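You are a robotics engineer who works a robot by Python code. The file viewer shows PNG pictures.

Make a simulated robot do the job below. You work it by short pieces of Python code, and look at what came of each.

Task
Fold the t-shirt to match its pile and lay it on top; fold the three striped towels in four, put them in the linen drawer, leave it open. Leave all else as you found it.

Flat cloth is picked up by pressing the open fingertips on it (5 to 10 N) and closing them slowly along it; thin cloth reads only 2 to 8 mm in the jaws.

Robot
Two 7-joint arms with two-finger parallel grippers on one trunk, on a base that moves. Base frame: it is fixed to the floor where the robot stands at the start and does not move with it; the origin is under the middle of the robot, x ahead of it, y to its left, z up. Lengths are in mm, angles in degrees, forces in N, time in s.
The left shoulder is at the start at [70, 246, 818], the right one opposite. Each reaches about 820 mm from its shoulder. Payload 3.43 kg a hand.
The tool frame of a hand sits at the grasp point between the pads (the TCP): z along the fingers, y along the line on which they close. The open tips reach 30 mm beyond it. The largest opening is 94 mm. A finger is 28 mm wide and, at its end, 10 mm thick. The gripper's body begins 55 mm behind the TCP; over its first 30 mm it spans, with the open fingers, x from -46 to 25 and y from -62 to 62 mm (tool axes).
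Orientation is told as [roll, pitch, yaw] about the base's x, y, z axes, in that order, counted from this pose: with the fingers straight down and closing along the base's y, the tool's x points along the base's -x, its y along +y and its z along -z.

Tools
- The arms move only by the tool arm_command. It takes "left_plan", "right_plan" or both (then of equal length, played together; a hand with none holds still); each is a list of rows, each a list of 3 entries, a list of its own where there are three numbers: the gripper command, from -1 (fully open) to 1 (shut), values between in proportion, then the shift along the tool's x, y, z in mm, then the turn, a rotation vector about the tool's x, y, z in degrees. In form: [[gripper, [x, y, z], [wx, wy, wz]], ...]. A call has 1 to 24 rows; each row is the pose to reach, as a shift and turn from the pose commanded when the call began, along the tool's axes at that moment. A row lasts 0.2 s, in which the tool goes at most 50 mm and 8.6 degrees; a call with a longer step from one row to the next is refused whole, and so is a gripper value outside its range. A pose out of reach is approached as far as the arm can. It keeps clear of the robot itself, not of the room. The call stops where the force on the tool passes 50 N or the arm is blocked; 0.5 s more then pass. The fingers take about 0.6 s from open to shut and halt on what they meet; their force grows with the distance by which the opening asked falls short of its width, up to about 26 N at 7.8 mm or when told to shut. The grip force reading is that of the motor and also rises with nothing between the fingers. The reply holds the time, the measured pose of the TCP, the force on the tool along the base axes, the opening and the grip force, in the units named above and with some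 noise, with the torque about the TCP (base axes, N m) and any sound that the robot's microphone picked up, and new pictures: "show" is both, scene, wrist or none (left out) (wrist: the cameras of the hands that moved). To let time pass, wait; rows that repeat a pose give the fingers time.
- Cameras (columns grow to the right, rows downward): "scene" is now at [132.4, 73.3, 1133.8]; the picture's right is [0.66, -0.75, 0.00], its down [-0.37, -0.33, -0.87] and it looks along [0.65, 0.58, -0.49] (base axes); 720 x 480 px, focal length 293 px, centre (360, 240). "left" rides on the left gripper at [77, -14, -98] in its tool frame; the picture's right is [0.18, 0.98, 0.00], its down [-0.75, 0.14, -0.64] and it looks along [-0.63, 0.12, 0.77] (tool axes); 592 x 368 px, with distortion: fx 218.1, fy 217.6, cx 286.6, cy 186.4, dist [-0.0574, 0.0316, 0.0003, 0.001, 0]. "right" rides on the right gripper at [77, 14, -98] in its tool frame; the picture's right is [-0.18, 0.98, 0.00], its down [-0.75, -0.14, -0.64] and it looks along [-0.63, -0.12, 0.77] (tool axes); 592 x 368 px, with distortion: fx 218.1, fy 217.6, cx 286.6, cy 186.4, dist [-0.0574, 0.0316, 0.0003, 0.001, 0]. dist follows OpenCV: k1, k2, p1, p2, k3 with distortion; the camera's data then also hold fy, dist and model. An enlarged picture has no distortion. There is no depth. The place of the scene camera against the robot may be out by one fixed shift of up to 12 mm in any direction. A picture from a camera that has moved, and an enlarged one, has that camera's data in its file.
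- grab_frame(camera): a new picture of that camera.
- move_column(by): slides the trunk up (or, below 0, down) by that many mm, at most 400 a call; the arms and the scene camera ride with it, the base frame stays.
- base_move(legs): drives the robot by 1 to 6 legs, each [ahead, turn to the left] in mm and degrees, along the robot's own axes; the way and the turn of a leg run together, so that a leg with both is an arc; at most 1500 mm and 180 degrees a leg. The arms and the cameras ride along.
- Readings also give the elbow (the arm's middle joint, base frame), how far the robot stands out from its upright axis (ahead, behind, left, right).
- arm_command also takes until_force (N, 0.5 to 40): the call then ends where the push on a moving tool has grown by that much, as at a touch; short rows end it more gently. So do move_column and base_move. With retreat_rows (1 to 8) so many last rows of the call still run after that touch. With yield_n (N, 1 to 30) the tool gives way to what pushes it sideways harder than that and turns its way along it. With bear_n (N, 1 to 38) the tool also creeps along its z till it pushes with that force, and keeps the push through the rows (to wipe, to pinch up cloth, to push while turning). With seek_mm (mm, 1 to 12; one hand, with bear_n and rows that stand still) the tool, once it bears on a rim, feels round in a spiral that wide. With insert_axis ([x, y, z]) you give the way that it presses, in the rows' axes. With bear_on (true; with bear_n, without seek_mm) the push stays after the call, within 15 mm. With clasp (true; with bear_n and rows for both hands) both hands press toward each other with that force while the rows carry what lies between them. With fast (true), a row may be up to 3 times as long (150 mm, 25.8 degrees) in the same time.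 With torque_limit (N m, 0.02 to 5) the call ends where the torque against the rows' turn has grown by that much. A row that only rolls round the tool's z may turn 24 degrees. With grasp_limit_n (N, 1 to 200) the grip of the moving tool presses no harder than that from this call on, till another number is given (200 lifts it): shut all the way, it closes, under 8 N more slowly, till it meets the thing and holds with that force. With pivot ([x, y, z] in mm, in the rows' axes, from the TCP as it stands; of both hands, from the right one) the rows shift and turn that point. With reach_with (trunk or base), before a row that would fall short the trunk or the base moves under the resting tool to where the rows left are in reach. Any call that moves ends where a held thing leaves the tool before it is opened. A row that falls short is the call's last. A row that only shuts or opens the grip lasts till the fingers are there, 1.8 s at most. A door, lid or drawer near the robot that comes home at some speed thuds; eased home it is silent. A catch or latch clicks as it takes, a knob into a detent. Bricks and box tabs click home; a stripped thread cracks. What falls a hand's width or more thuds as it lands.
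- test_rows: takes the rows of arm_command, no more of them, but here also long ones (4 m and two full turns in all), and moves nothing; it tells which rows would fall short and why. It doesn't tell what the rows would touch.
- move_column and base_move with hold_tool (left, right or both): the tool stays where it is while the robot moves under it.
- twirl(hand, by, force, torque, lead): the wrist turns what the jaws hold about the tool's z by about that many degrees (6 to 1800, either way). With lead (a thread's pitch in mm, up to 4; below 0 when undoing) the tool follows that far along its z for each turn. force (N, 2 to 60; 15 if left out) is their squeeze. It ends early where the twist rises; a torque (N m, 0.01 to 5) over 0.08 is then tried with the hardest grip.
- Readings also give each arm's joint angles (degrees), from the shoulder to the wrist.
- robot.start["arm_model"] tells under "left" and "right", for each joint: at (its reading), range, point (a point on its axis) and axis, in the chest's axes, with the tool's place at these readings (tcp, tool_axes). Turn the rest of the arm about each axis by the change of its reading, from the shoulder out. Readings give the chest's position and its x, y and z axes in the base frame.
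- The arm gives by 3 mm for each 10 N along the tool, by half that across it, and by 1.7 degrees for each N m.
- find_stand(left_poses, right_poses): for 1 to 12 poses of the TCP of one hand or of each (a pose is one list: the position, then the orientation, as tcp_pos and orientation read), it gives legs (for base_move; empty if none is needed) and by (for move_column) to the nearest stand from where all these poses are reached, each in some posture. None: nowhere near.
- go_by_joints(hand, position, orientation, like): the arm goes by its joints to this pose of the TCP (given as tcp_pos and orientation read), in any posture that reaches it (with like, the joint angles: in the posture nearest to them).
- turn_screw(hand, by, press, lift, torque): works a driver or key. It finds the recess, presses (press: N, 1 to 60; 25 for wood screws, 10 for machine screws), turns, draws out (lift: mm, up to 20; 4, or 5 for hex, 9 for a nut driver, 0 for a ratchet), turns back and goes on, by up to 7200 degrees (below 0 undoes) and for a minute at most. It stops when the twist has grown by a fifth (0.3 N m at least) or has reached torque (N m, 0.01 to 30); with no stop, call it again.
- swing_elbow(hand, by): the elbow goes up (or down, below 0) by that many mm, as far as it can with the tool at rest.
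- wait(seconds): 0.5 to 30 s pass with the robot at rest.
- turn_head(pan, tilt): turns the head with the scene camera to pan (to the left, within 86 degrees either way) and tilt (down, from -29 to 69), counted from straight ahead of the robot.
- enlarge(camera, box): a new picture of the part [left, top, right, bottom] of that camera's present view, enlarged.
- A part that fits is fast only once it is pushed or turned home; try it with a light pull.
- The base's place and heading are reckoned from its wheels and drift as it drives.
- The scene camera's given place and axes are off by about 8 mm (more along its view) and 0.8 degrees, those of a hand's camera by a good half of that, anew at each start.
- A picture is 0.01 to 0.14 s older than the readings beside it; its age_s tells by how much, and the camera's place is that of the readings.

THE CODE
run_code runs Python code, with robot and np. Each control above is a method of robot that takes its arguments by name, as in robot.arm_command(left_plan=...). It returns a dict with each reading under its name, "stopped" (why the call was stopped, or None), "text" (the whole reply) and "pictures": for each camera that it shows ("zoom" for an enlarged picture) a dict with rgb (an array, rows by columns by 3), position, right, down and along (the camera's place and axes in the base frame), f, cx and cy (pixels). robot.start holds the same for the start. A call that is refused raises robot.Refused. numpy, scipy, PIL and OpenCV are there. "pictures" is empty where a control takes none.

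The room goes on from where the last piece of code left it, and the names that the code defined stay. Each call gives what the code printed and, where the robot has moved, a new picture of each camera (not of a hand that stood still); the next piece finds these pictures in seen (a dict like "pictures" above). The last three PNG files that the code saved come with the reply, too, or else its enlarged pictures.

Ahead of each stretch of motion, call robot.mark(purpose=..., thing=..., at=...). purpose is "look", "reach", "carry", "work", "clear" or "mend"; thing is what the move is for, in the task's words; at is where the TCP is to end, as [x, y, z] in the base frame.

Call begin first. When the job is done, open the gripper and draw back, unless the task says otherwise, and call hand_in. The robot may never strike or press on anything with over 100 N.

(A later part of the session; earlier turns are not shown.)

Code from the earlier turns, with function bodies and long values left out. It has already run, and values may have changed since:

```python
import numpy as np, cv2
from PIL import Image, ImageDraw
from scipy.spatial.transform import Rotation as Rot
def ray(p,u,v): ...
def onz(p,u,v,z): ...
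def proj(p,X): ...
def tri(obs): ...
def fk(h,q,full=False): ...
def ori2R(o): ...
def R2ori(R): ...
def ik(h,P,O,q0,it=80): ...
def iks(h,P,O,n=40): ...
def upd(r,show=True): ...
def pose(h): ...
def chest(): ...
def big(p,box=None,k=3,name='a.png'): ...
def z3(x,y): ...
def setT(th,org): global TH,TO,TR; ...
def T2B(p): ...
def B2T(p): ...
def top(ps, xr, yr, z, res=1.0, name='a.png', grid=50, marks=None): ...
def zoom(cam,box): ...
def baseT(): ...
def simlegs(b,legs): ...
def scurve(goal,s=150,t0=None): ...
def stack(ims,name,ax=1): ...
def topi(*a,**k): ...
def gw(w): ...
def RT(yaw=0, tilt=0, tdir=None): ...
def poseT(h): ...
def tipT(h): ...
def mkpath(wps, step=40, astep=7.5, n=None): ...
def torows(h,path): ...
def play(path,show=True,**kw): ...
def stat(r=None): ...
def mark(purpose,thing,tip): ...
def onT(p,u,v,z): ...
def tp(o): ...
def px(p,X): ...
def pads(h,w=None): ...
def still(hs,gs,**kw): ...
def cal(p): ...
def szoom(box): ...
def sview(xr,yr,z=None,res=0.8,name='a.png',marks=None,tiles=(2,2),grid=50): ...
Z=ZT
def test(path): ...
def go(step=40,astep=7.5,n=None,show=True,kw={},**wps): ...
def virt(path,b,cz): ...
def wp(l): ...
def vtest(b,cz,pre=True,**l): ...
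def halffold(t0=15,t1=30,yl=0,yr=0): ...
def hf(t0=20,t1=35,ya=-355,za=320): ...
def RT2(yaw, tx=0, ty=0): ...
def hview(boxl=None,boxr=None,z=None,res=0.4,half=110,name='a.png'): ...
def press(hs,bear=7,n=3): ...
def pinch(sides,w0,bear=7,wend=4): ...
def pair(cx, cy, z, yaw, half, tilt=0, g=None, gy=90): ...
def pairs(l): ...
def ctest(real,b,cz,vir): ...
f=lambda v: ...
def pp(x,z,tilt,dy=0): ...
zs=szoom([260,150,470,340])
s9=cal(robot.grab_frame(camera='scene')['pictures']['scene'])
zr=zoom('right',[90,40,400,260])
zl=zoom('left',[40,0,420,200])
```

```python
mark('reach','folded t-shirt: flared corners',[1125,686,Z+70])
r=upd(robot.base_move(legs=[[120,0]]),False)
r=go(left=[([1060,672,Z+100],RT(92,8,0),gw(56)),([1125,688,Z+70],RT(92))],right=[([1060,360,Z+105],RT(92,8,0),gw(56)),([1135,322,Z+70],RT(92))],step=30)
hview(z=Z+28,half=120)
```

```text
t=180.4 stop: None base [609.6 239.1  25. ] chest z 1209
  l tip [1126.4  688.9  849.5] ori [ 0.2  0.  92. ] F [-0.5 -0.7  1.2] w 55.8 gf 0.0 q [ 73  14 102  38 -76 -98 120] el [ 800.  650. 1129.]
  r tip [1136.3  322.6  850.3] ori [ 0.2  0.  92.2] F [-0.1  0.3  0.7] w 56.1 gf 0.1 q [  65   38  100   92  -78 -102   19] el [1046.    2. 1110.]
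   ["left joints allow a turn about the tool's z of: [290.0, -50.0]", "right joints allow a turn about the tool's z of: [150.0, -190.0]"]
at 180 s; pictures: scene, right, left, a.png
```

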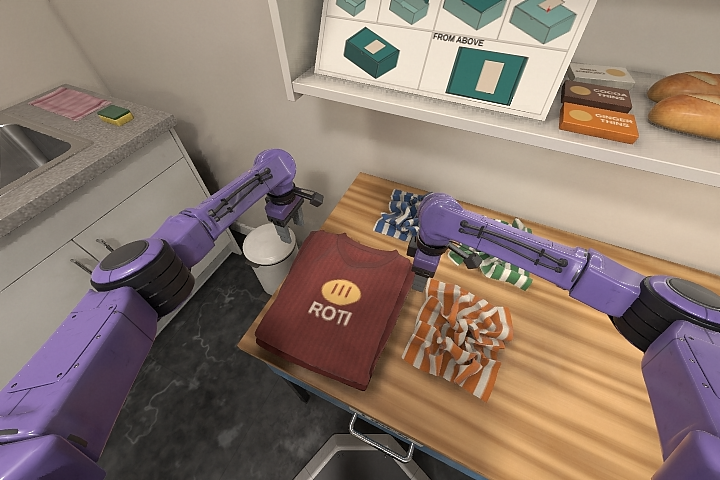

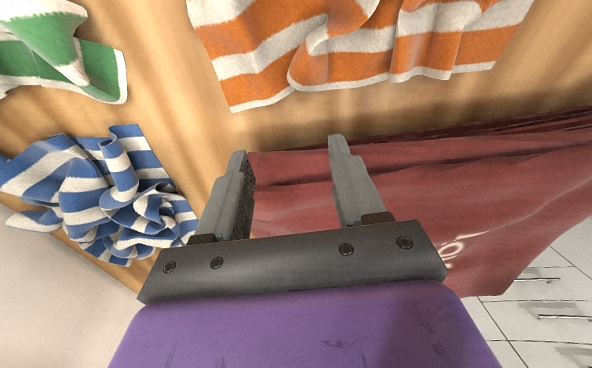

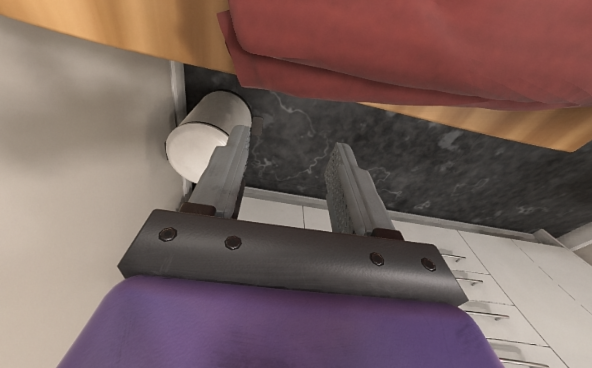

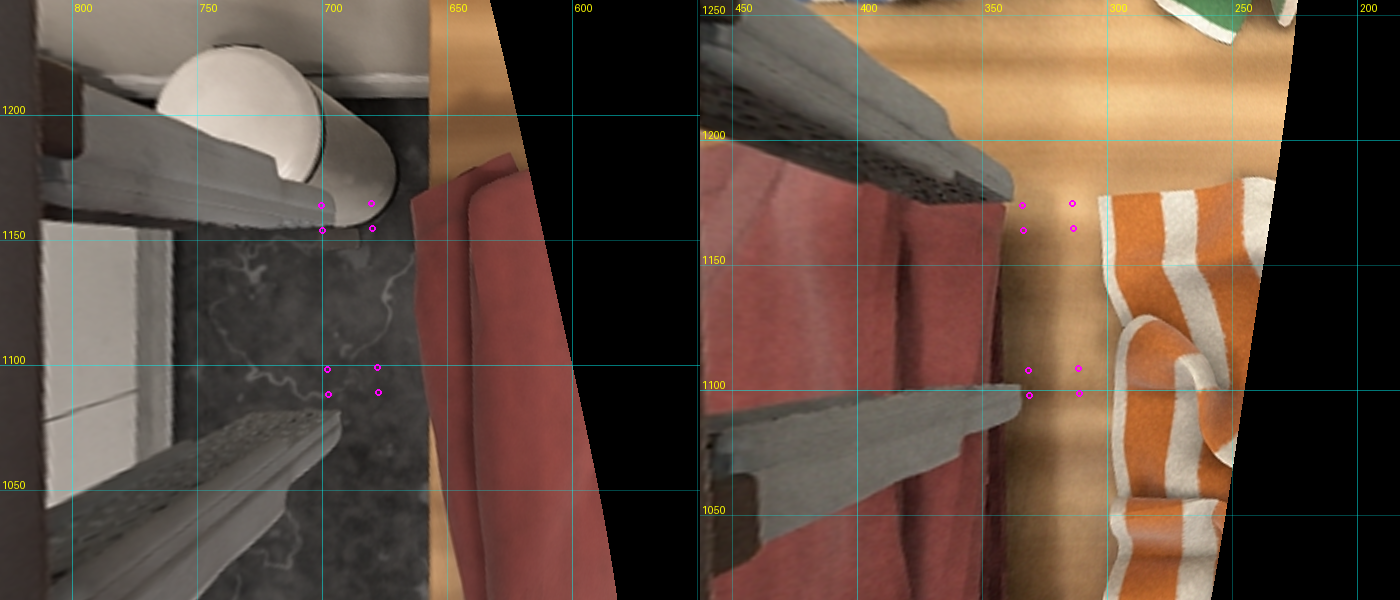

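```python
mark('work','folded t-shirt: tuck in the flared corners',[1120,653,Z+38])
r=go(left=[([1120,686,Z+30],),([1120,682,Z+9],)],right=[([1128,323,Z+32],),([1128,325,Z+13],)],step=18,show=False)
r=go(left=[([1120,668,Z+17],),([1120,657,Z+29],),([1120,651,Z+38],)],right=[([1128,335,Z+19],),([1128,346,Z+29],),([1128,353,Z+38],)],step=7)
za=zoom('left',[170,0,470,180]);zb=zoom('right',[170,70,470,250])
```

```text
t=183.9 stop: None base [609.7 239.   25. ] chest z 1210
  l tip [1118.8  661.2  818. ] ori [ 0.1 -1.6 93.4] F [ 3.2 18.8 -1.3] w 56.4 gf 2.6 q [ 70  16  99  45 -80 -94 126] el [ 792.  652. 1114.]
  r tip [1129.1  346.7  816.6] ori [ 0.1  1.4 92.8] F [ -2.6 -19.3  -1.6] w 56.1 gf 0.1 q [  63   31   98   86  -82 -100   18] el [1043.   32. 1094.]
   ["left joints allow a turn about the tool's z of: [290.0, -50.0]", "right joints allow a turn about the tool's z of: [150.0, -190.0]"]
at 184 s; pictures: scene, right, left, 341_zoom.png, 342_zoom.png
```

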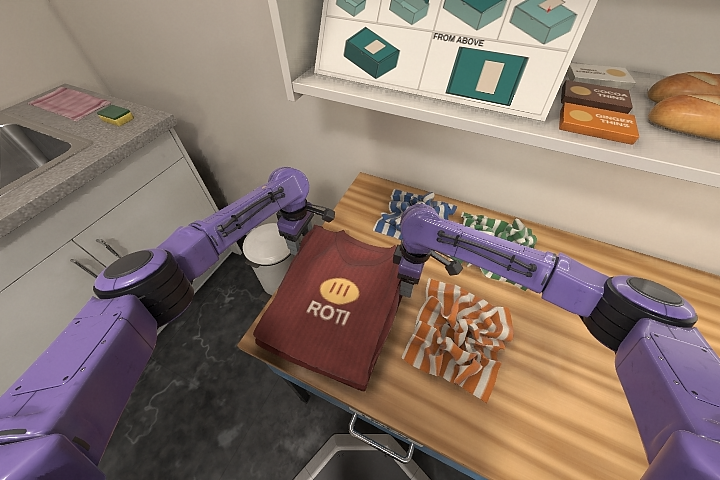

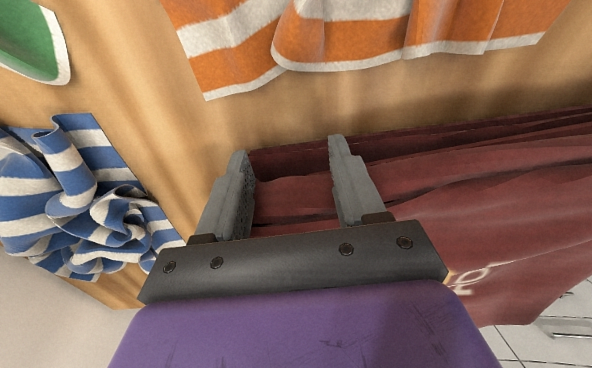

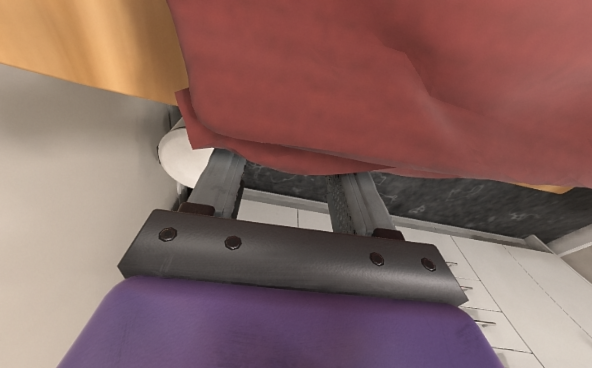

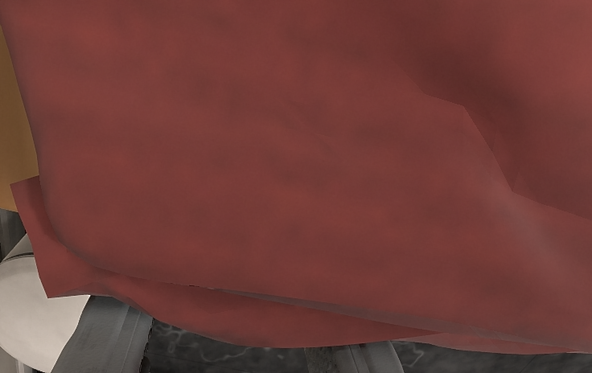

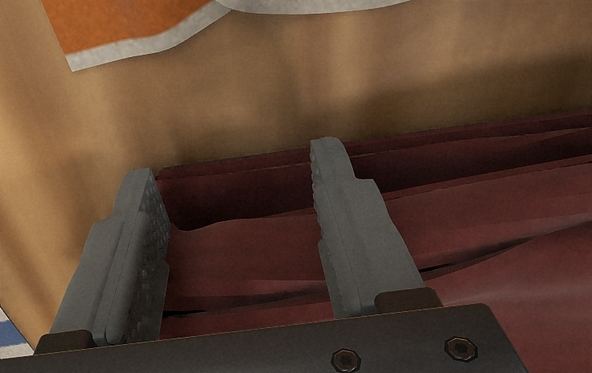

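```python
mark('clear','folded t-shirt',[1100,690,Z+110])
r=go(left=[([1120,660,Z+27],RT(92)),([1120,670,Z+20],),([1120,686,Z+24],),([1100,692,Z+110],)],right=[([1128,346,Z+27],RT(92)),([1128,336,Z+20],),([1128,324,Z+26],),([1120,320,Z+110],)],step=12)
zs=szoom([230,200,440,410]);s9=cal(robot.grab_frame(camera='scene')['pictures']['scene'])
_=top([s9,zs],(780,1300),(280,700),Z+45,0.6,name='b.png')
hview(z=Z+35,half=120)
```

```text
t=186.7 stop: None base [609.6 239.1  25. ] chest z 1210
  l tip [1101.6  684.6  891. ] ori [-0.2  1.6 90.5] F [ 0.4 -0.5 -0.2] w 55.8 gf 0.1 q [  74   26  102   57  -70 -104  128] el [ 766.  694. 1141.]
  r tip [1118.9  324.5  893.2] ori [ 0.1 -1.3 91.3] F [-0.4 -0.1  0.1] w 56.1 gf 0.1 q [  68   40  101  100  -73 -107   26] el [1049.   -8. 1125.]
   ["left joints allow a turn about the tool's z of: [300.0, -40.0]", "right joints allow a turn about the tool's z of: [150.0, -200.0]"]
at 187 s; pictures: scene, right, left, b.png, a.png
```

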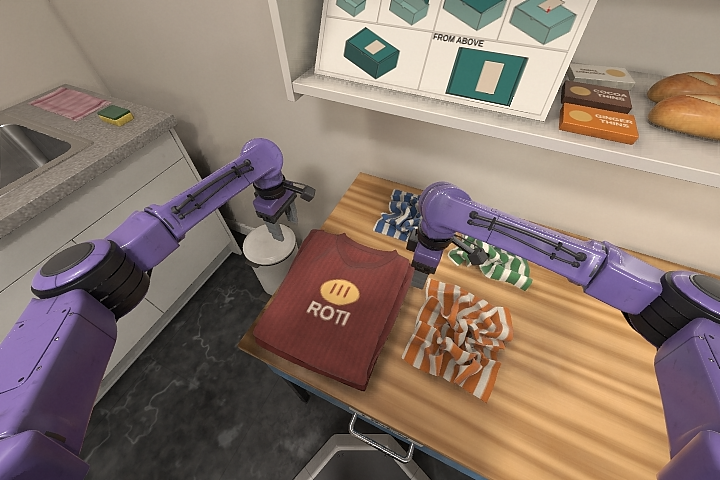

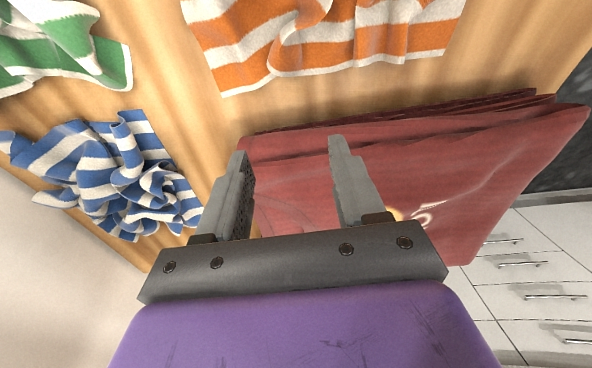

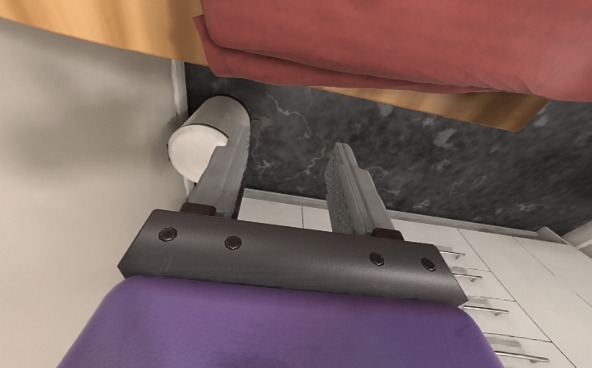

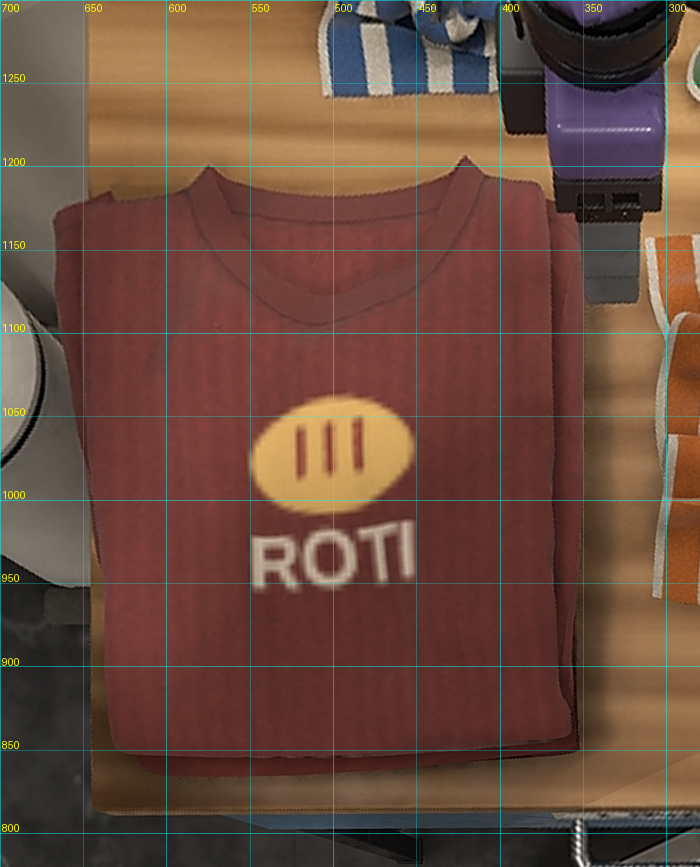

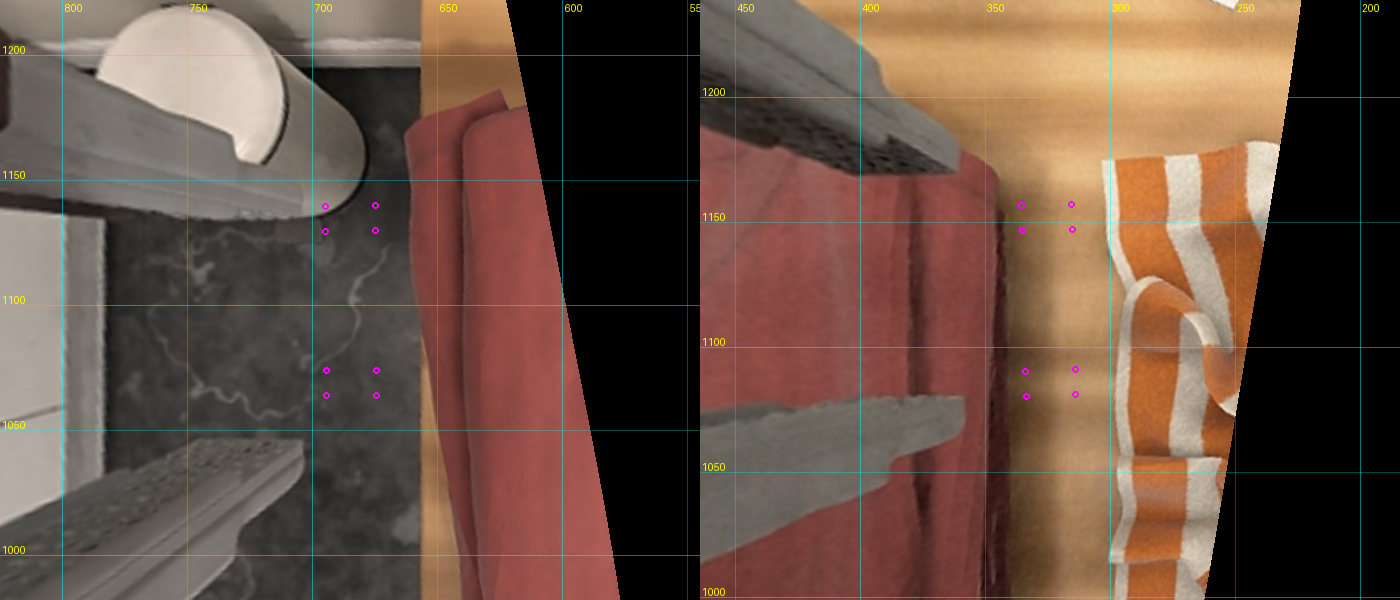

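```python
mark('work','folded t-shirt: tuck in the flared corners',[1125,640,Z+47])
r=go(left=[([1125,688,Z+50],RT(92),gw(46)),([1127,684,Z+22],)],right=[([1135,321,Z+50],RT(92),gw(46)),([1135,322,Z+22],)],step=22,show=False)
r=go(left=[([1127,668,Z+29],),([1127,665,Z+46],),([1127,657,Z+48],),([1127,639,Z+48],)],right=[([1135,339,Z+30],),([1135,342,Z+46],),([1135,350,Z+48],),([1135,367,Z+48],)],step=5,kw=dict(until_force=8))
za=zoom('left',[170,0,470,180]);zb=zoom('right',[170,70,470,250]);zs=szoom([230,200,440,410])
```

```text
t=191.7 stop: None base [609.6 239.1  25. ] chest z 1211
  l tip [1127.3  638.9  829.2] ori [ 0.3  0.  92. ] F [-0.4  0.5  1.2] w 45.9 gf 0.1 q [ 70  13 100  44 -78 -96 126] el [ 800.  642. 1118.]
  r tip [1134.5  367.4  829.4] ori [-0.1 -0.3 91.8] F [-0.5 -0.5  0.2] w 44.6 gf 0.0 q [  63   29  100   83  -82 -101   18] el [1044.   46. 1095.]
   ["left joints allow a turn about the tool's z of: [300.0, -40.0]", "right joints allow a turn about the tool's z of: [150.0, -190.0]"]
at 192 s; pictures: scene, right, left, 355_zoom.png, 356_zoom.png, 357_zoom.png
```

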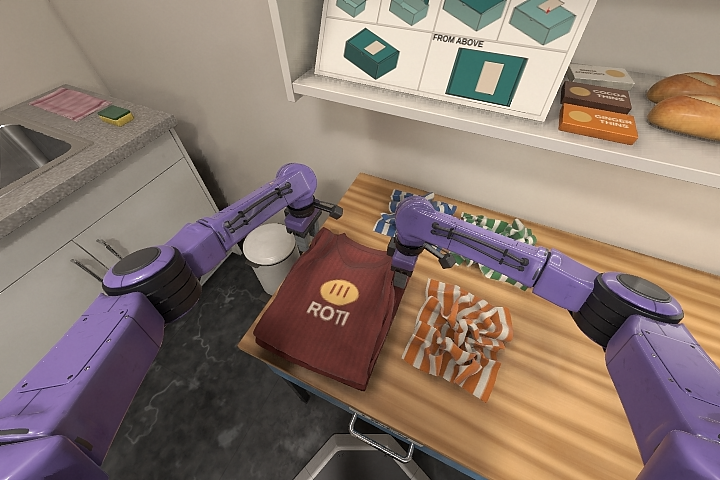

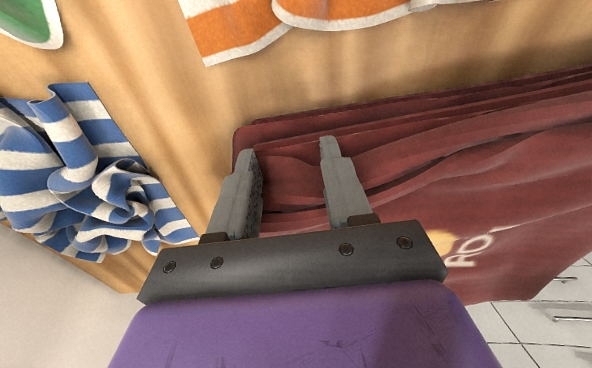

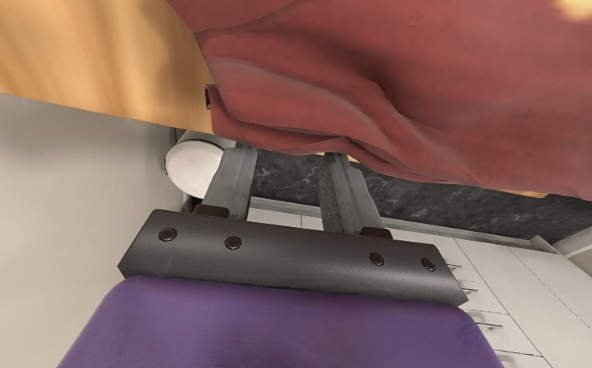

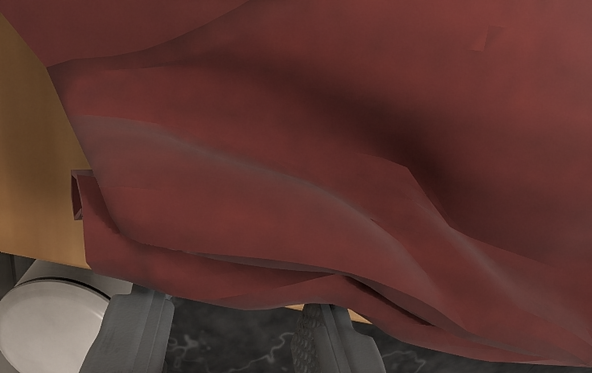

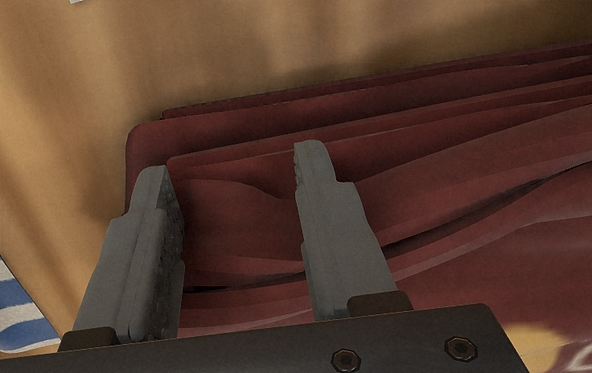

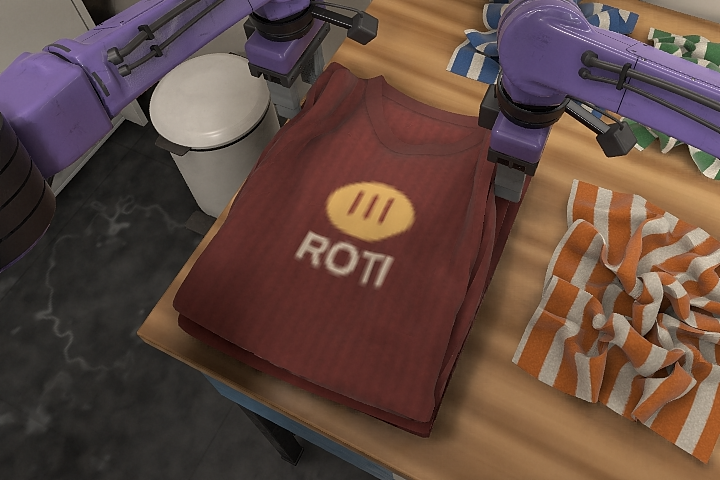

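```python
mark('clear','folded t-shirt',[1080,680,Z+140])
r=go(left=[([1125,672,Z+52],),([1080,680,Z+140],)],right=[([1135,336,Z+52],),([1100,310,Z+130],)],step=20)
zs=szoom([230,200,440,410]);s9=cal(robot.grab_frame(camera='scene')['pictures']['scene'])
_=top([s9,zs],(780,1300),(280,700),Z+52,0.6,name='b.png')
hview(z=Z+48,half=120)
```

```text
t=194.2 stop: None base [609.6 239.1  25. ] chest z 1209
  l tip [1079.6  679.8  921.2] ori [ 0.1  0.  91.9] F [-0.1 -0.8  0.3] w 45.9 gf 0.0 q [  76   31  102   69  -68 -109  138] el [ 746.  716. 1151.]
  r tip [1100.1  310.1  911. ] ori [-0.2 -0.3 91.8] F [ 0.2  0.3 -0.2] w 44.6 gf 0.1 q [  70   44  101  106  -70 -110   30] el [1048.  -23. 1135.]
   ["left joints allow a turn about the tool's z of: [310.0, -40.0]", "right joints allow a turn about the tool's z of: [150.0, -210.0]"]
at 194 s; pictures: scene, right, left, b.png, a.png
```

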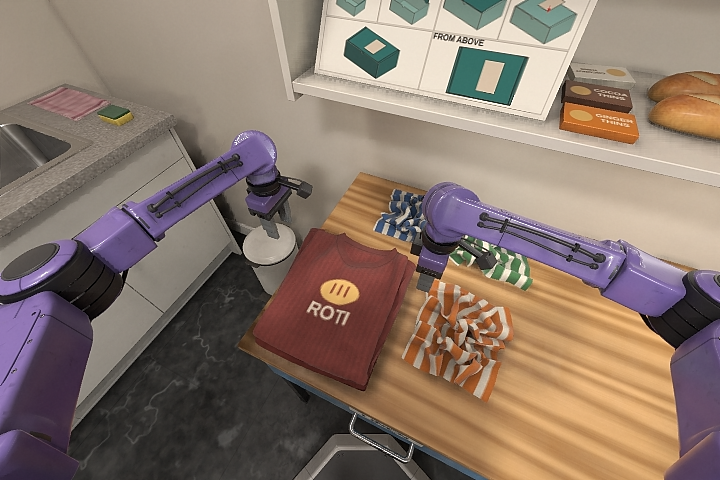

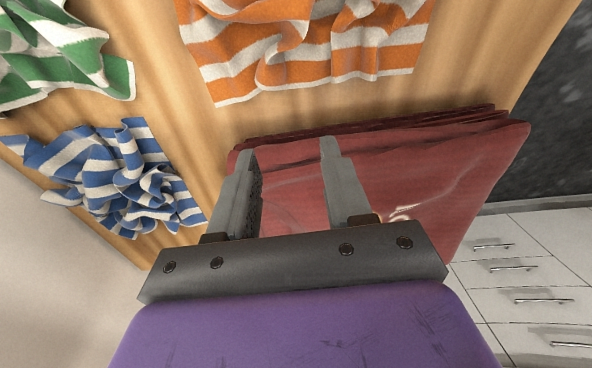

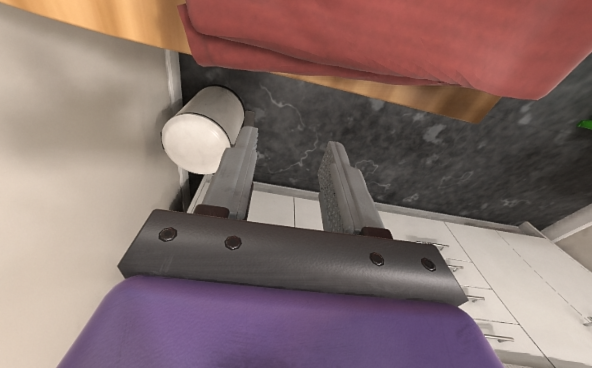

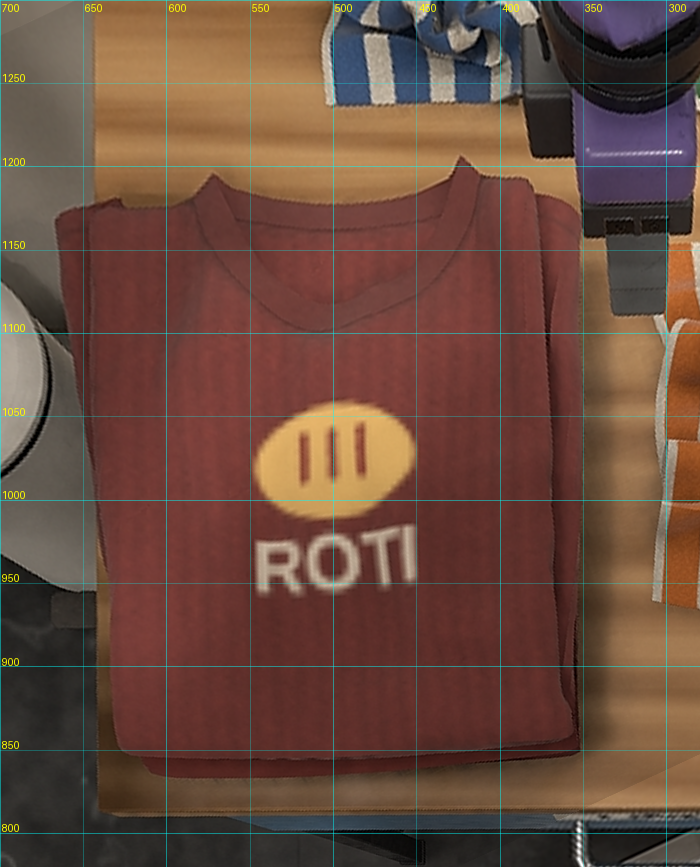

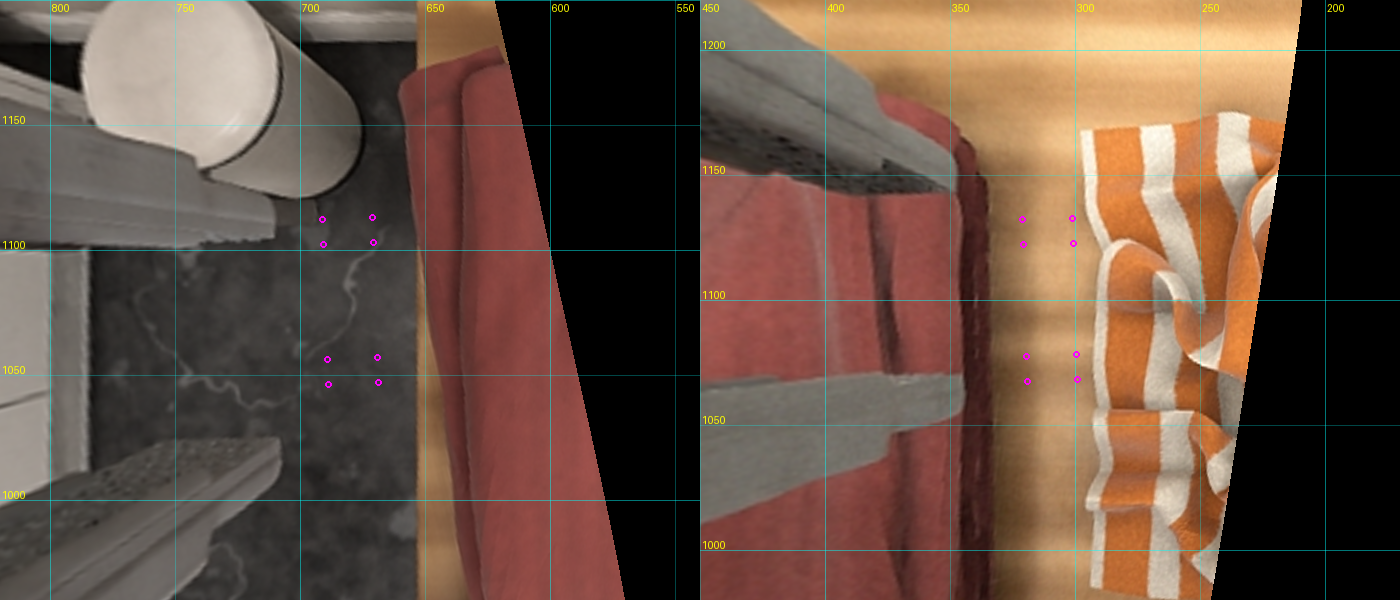

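```python
ps=sview((880,1240),(40,360),res=0.4,z=Z+2,tiles=(1,1))
```

```text
at 194 s; pictures: a.png
```

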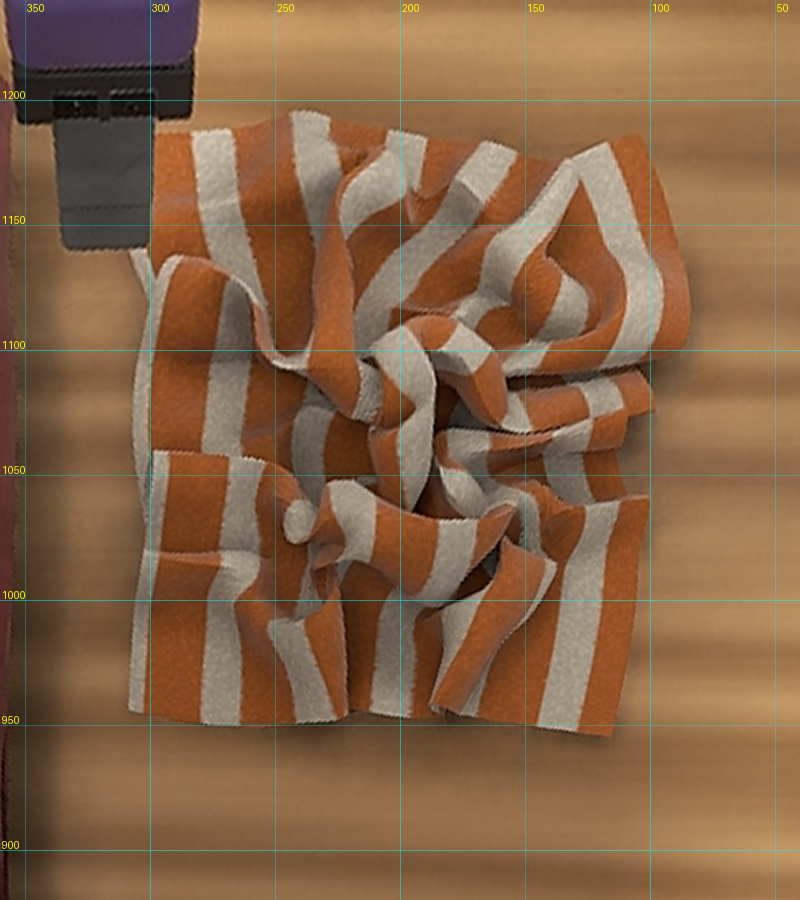

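```python
def pair2(cx,cy,z,yaw,half,tilt=0,g=None,roll=0):
    # cameras outward on both hands
    a=np.radians(yaw);n=np.array([-np.sin(a),np.cos(a),0]);c=np.array([cx,cy,z])
    return (c+half*n,RT(yaw-90,tilt,yaw),g),(c-half*n,RT(yaw+90,tilt,yaw),g)
def pairs2(l):
    p=[pair2(*a) for a in l];return dict(left=[a[0] for a in p],right=[a[1] for a in p])
def vt2(b,cz,W):
    return vtest(b,cz,pre=False,left=[w[:2] for w in W['left']],right=[w[:2] for w in W['right']])[:300].replace('\n',' | ')
W=pairs2([(963,211,Z+120,0,82,0),(963,211,Z+2,0,82,0),(985,200,Z+200,-15,100,10),(1000,80,Z+380,-60,111,25),(1000,-60,Z+360,-90,111,25),(1000,-260,Z+170,-90,111,30),(1000,-110,Z+20,-90,111,35)])
for b in[(610,239,-25),(610,239,-35),(610,239,-45),(570,239,-35)]:
    for cz in(1210,1130): print(b,cz,vt2(b,cz,W))
```

```text
(610, 239, -25) 1210 left hand would fall short: row 1, 3, 4, 5, 6, 7 (row 1: joint 4 at its end (1 is at the shoulder); short by 3.0 mm and 1.0 degrees; another posture of the arm reaches the last pose; with reach_with the robot looks for a place from which the rows are in reach)
(610, 239, -25) 1130 left hand would fall short: row 1, 2, 3, 4, 5, 6, 7 (row 1: joint 4 at its end (1 is at the shoulder); short by 20.0 mm and 8.0 degrees; another posture of the arm reaches the last pose; with reach_with the robot looks for a place from which the rows are in reach)
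(610, 239, -35) 1210 left hand would fall short: row 1, 2, 3, 4, 5, 6, 7 (row 1: joint 4 at its end (1 is at the shoulder); short by 49.0 mm and 16.0 degrees; another posture of the arm reaches the last pose; with reach_with the robot looks for a place from which the rows are in reach)
(610, 239, -35) 1130 left hand would fall short: row 1, 2, 3, 4, 5, 6, 7 (row 1: joint 4 at its end (1 is at the shoulder); short by 65.0 mm and 21.0 degrees; another posture of the arm reaches the last pose; with reach_with the robot looks for a place from which the rows are in reach)
(610, 239, -45) 1210 left hand would fall short: row 1, 2, 3, 4, 5, 6, 7 (row 1: joint 4 at its end (1 is at the shoulder); short by 98.0 mm and 26.0 degrees; another posture of the arm reaches the last pose; with reach_with the robot looks for a place from which the rows are in reach)
(610, 239, -45) 1130 left hand would fall short: row 1, 2, 3, 4, 5, 6, 7 (row 1: joint 4 at its end (1 is at the shoulder); short by 113.0 mm and 30.0 degrees; another posture of the arm reaches the last pose; with reach_with the robot looks for a place from which the rows are in reach) | right hand would fall short: row 
(570, 239, -35) 1210 left hand would fall short: row 1, 3, 4, 5, 6, 7 (row 1: joint 4 at its end (1 is at the shoulder); short by 15.0 mm and 5.0 degrees; another posture of the arm reaches the last pose; with reach_with the robot looks for a place from which the rows are in reach)
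(570, 239, -35) 1130 left hand would fall short: row 1, 2, 3, 4, 5, 6, 7 (row 1: joint 4 at its end (1 is at the shoulder); short by 31.0 mm and 11.0 degrees; another posture of the arm reaches the last pose; with reach_with the robot looks for a place from which the rows are in reach)
at 194 s; pictures: scene
```

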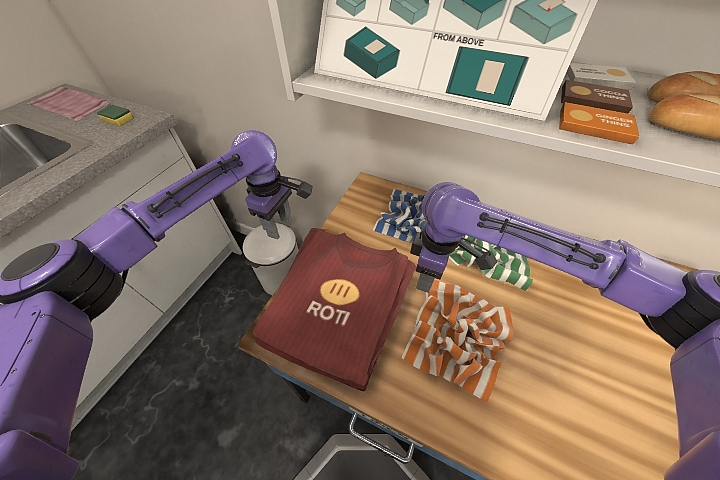

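```python
def vw(W,b):
    # waypoints meant for stand b, as they lie for the present stand
    b0=baseT();Rv=Rot.from_euler('z',b0[2]-b[2],degrees=True).as_matrix()
    return {h:[(Rv@(np.array(w[0],float)-np.array([b[0],b[1],0]))+np.array([b0[0],b0[1],0]),Rv@w[1])+tuple(w[2:]) for w in W[h]] for h in W}
b=baseT()
W=vw(dict(left=[([1080,400,Z+150],RT(-10),gw(38)),([967,293,Z+125],RT(-90,1.5,0))],right=[([1040,125,Z+130],RT(80),gw(38)),([959,130,Z+125],RT(90,1.5,0))]),(b[0],b[1],0))
mark('reach','orange striped towel: near corners',[967,293,Z+25])
r=go(**W,astep=8,show=False)
r=upd(robot.base_move(legs=[[0,-25]]),False)
r=go(left=[([967,293,Z+40],RT(-90,1.5,0))],right=[([959,130,Z+40],RT(85,1.5,0))],step=30)
hview(z=Z+2,half=80,res=0.3)
```

```text
t=201.9 stop: None base [607.1 242.6  -0.2] chest z 1209
  l tip [966.5 293.  821. ] ori [  1.4   0.1 -90.1] F [-0.1 -0.6  0.2] w 36.9 gf 0.1 q [  47   32  102  116  -91 -115   27] el [ 874.  617. 1036.]
  r tip [958.6 129.8 820.7] ori [-1.5  0.1 85. ] F [ 0.3 -0.1  0.5] w 38.8 gf 0.0 q [  56   45   92  124  -91 -103   26] el [ 866. -191. 1085.]
   ["left joints allow a turn about the tool's z of: [200.0, -140.0]", "right joints allow a turn about the tool's z of: [140.0, -190.0]"]
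at 202 s; pictures: scene, right, left, a.png
```

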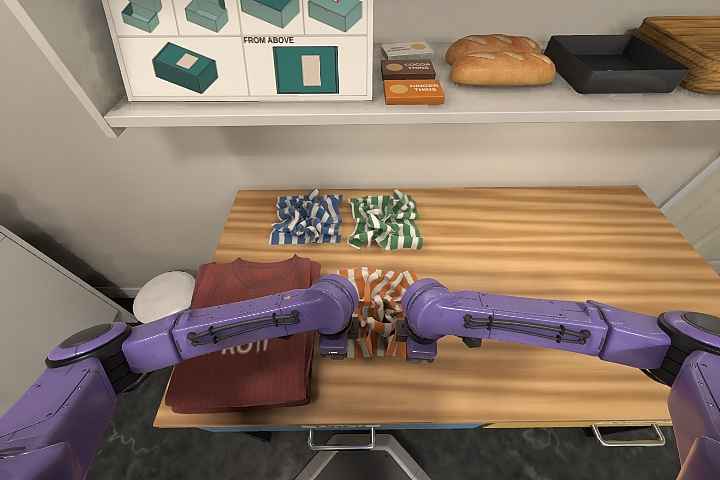

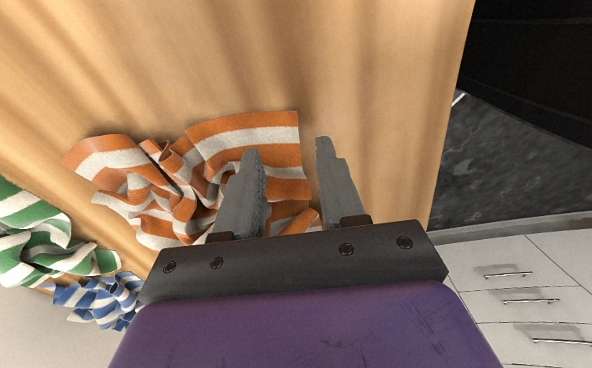

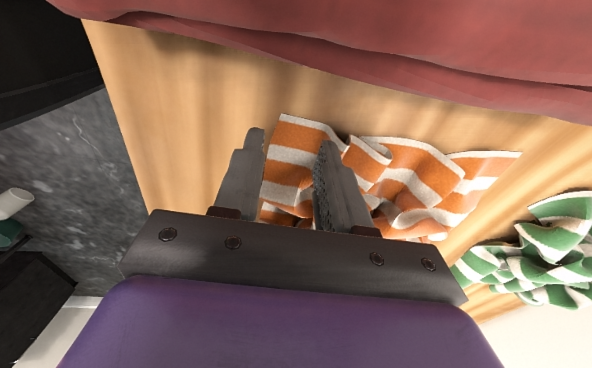

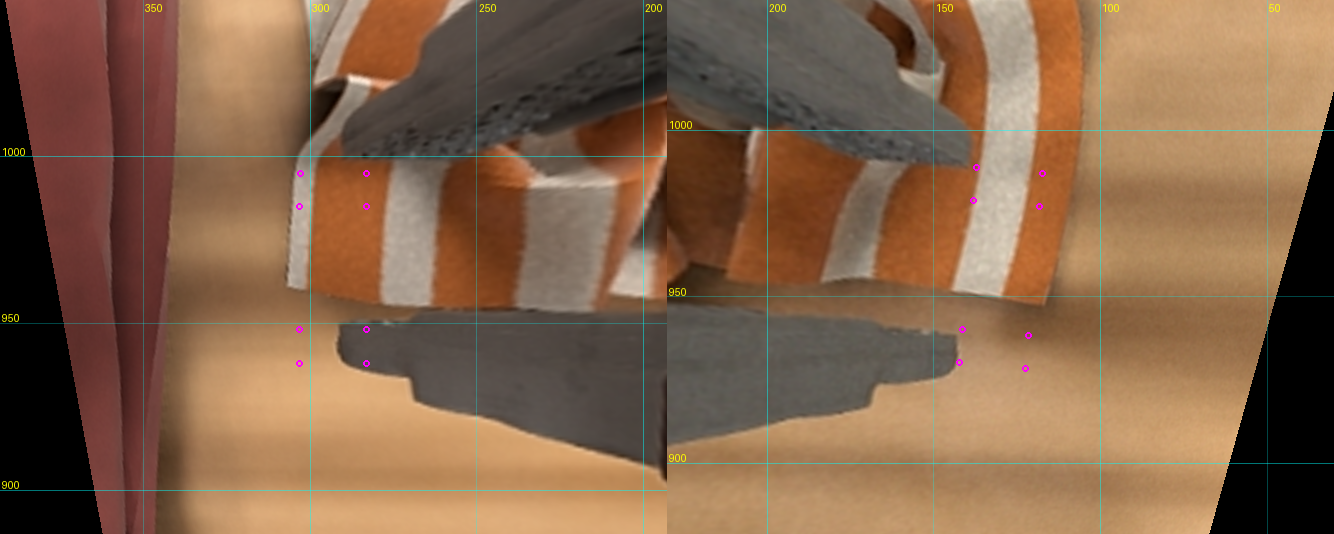

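```python
mark('work','orange striped towel: pinch two corners',[971,292,Z+2])
r=go(left=[([971,292,Z+4],)],right=[([963,129,Z+4],)],step=14,show=False)
r=press(['left','right']);stat(r)
r=pinch(dict(left=1,right=-1),38,wend=4)
za=zoom('left',[200,60,400,190]);zb=zoom('right',[200,80,380,200])
```

```text
t=204.1 stop: None base [607.1 242.6  -0.2] chest z 1210
  l tip [971.5 291.3 781.8] ori [  1.4  -0.1 -90. ] F [-0.5  0.5  8.3] w 36.6 gf 0.1 q [  44   31  101  111  -98 -109   21] el [ 865.  611. 1023.]
  r tip [963.4 129.  780.9] ori [-1.7  0.1 84.9] F [-0.2 -1.1  8.1] w 38.8 gf 0.3 q [ 54  44  90 118 -98 -96  22] el [ 863. -184. 1072.]
   ["left joints allow a turn about the tool's z of: [190.0, -150.0]", "right joints allow a turn about the tool's z of: [150.0, -190.0]"]
t=205.6 stop: None base [607.1 242.6  -0.2] chest z 1209
  l tip [986.7 291.2 781.5] ori [  1.7  -0.1 -90.1] F [-2.2  0.8  7.8] w 3.4 gf 5.4 q [  45   30  101  108  -98 -107   19] el [ 870.  607. 1026.]
  r tip [979.2 128.  781.5] ori [-1.7  0.1 85.1] F [-2.1  0.4  5.5] w 3.7 gf 3.2 q [ 55  43  90 115 -97 -96  20] el [ 868. -181. 1075.]
   ["left joints allow a turn about the tool's z of: [190.0, -170.0]", "right joints allow a turn about the tool's z of: [150.0, -190.0]"]
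at 206 s; pictures: scene, right, left, 389_zoom.png, 390_zoom.png
```

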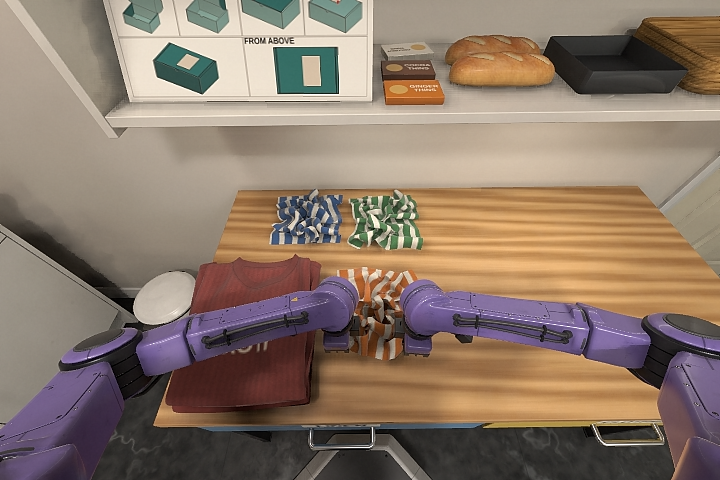

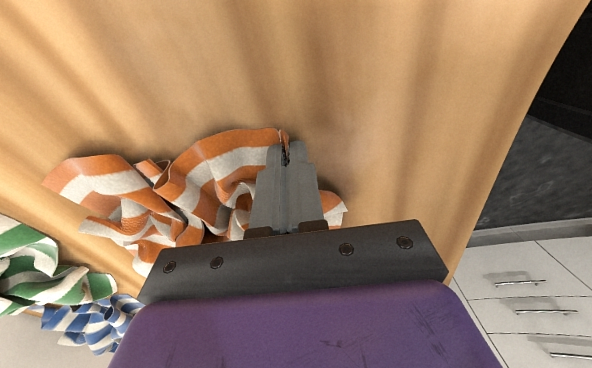

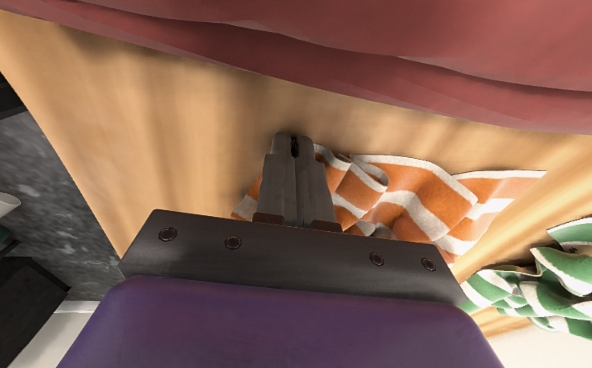

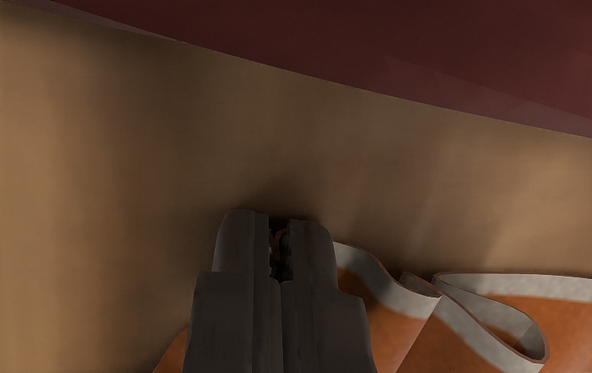

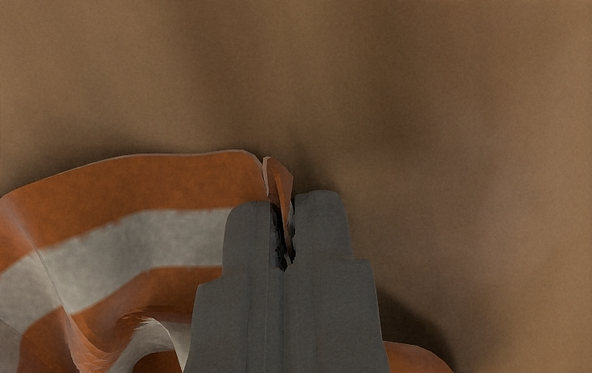

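```python
mark('work','orange striped towel: lift and spread',[1050,250,Z+380])
W=pairs2([(985,207,Z+25,0,82,0),(1010,185,Z+160,-3,92,12),(1050,150,Z+380,-8,100,30)])
r=go(**W,step=32)
zs=szoom([250,130,560,400])
```

```text
t=208.8 stop: None base [607.1 242.6  -0.2] chest z 1204
  l tip [1067.2  249.6 1158.3] ori [ 29.9   0.2 -97.7] F [ 0.7 -1.1 -0.6] w 2.8 gf 4.0 q [  92   23  114  115  -58 -136   38] el [ 956.  575. 1223.]
  r tip [1037.9   48.5 1157.8] ori [-29.8  -0.3  81.8] F [-0.  -0.5  0.8] w 2.5 gf 25.4 q [ 100   60  110  135  -50 -128   35] el [ 842. -244. 1243.]
   ["left joints allow a turn about the tool's z of: [220.0, -190.0]", "right joints allow a turn about the tool's z of: [150.0, -230.0]"]
at 209 s; pictures: scene, right, left, 394_zoom.png
```

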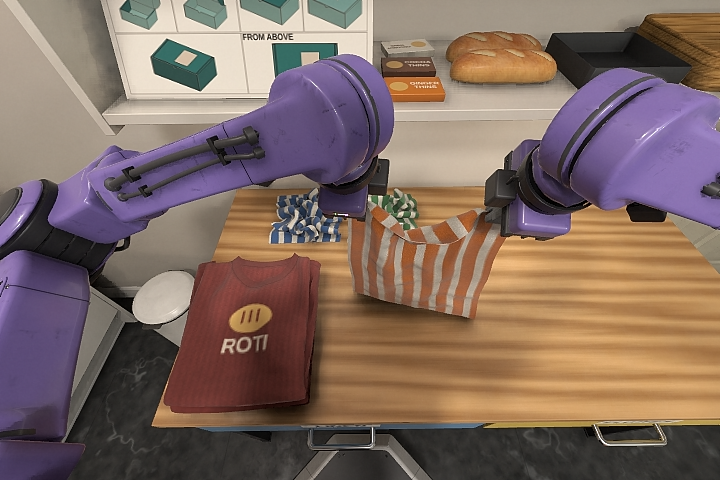

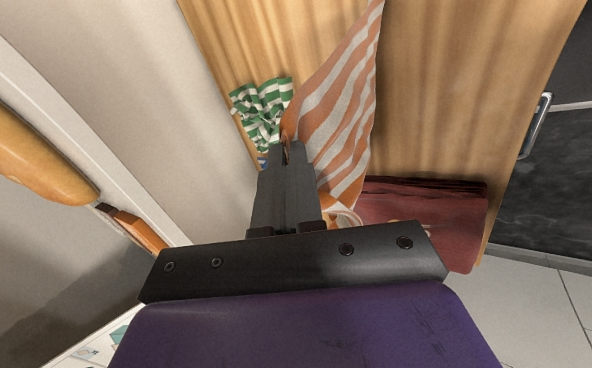

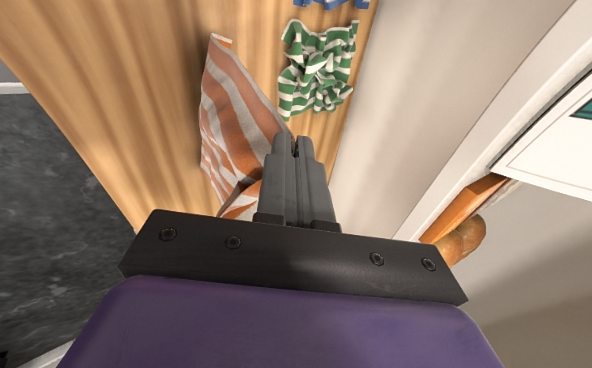

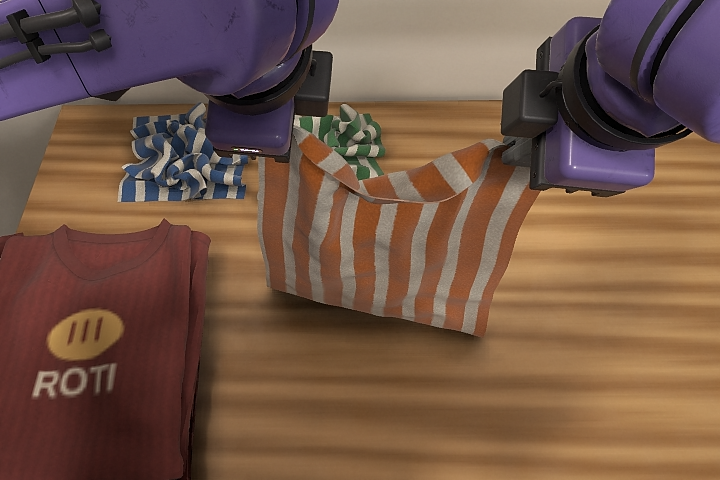

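```python
Sa=dict(seen)
zl=zoom('left',[170,10,320,230])
A=tp([(zs,272,288),(Sa['left'],212,35)]);print(A)
print(onT(zs,485,337,A[0][2]),onT(zs,485,337,A[0][2])-A[0])
```

```text
(array([1121.8,  259.7,  776.3]), [1.1, 1.1])
[1044.   -37.   776.3] [ -77.8 -296.8    0. ]
at 210 s; pictures: 396_zoom.png
```

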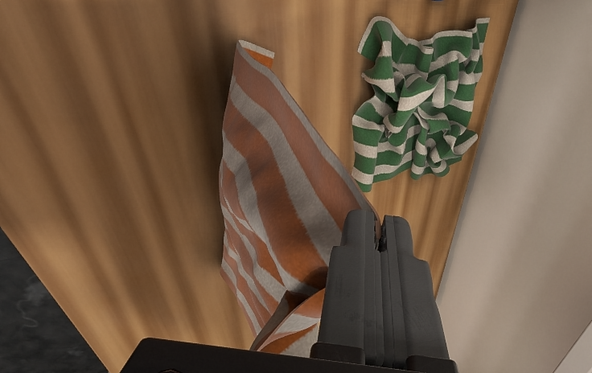

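```python
b=baseT()
W=pairs2([(1050,165,Z+380,0,134,30),(990,170,Z+300,0,134,15),(930,170,Z+215,0,134,-5),(1030,170,Z+115,0,134,-20),(1120,170,Z+22,0,134,-35),(1170,170,Z+60,0,134,-20),
          (1100,170,Z+100,-45,110,0),(1042,170,Z+80,-90,92,0),(1042,170,Z+2,-90,92,0),(1042,170,Z+200,-90,92,0)])
for cz in (1204,1140): print(cz,vt2(b,cz,W))
```

```text
1204 left hand would fall short: row 5 (row 5: the arm is stretched; short by 7.0 mm and 1.0 degrees; another posture of the arm reaches the last pose; with reach_with the robot looks for a place from which the rows are in reach)
1140 every row is in reach
at 210 s; pictures: scene
```

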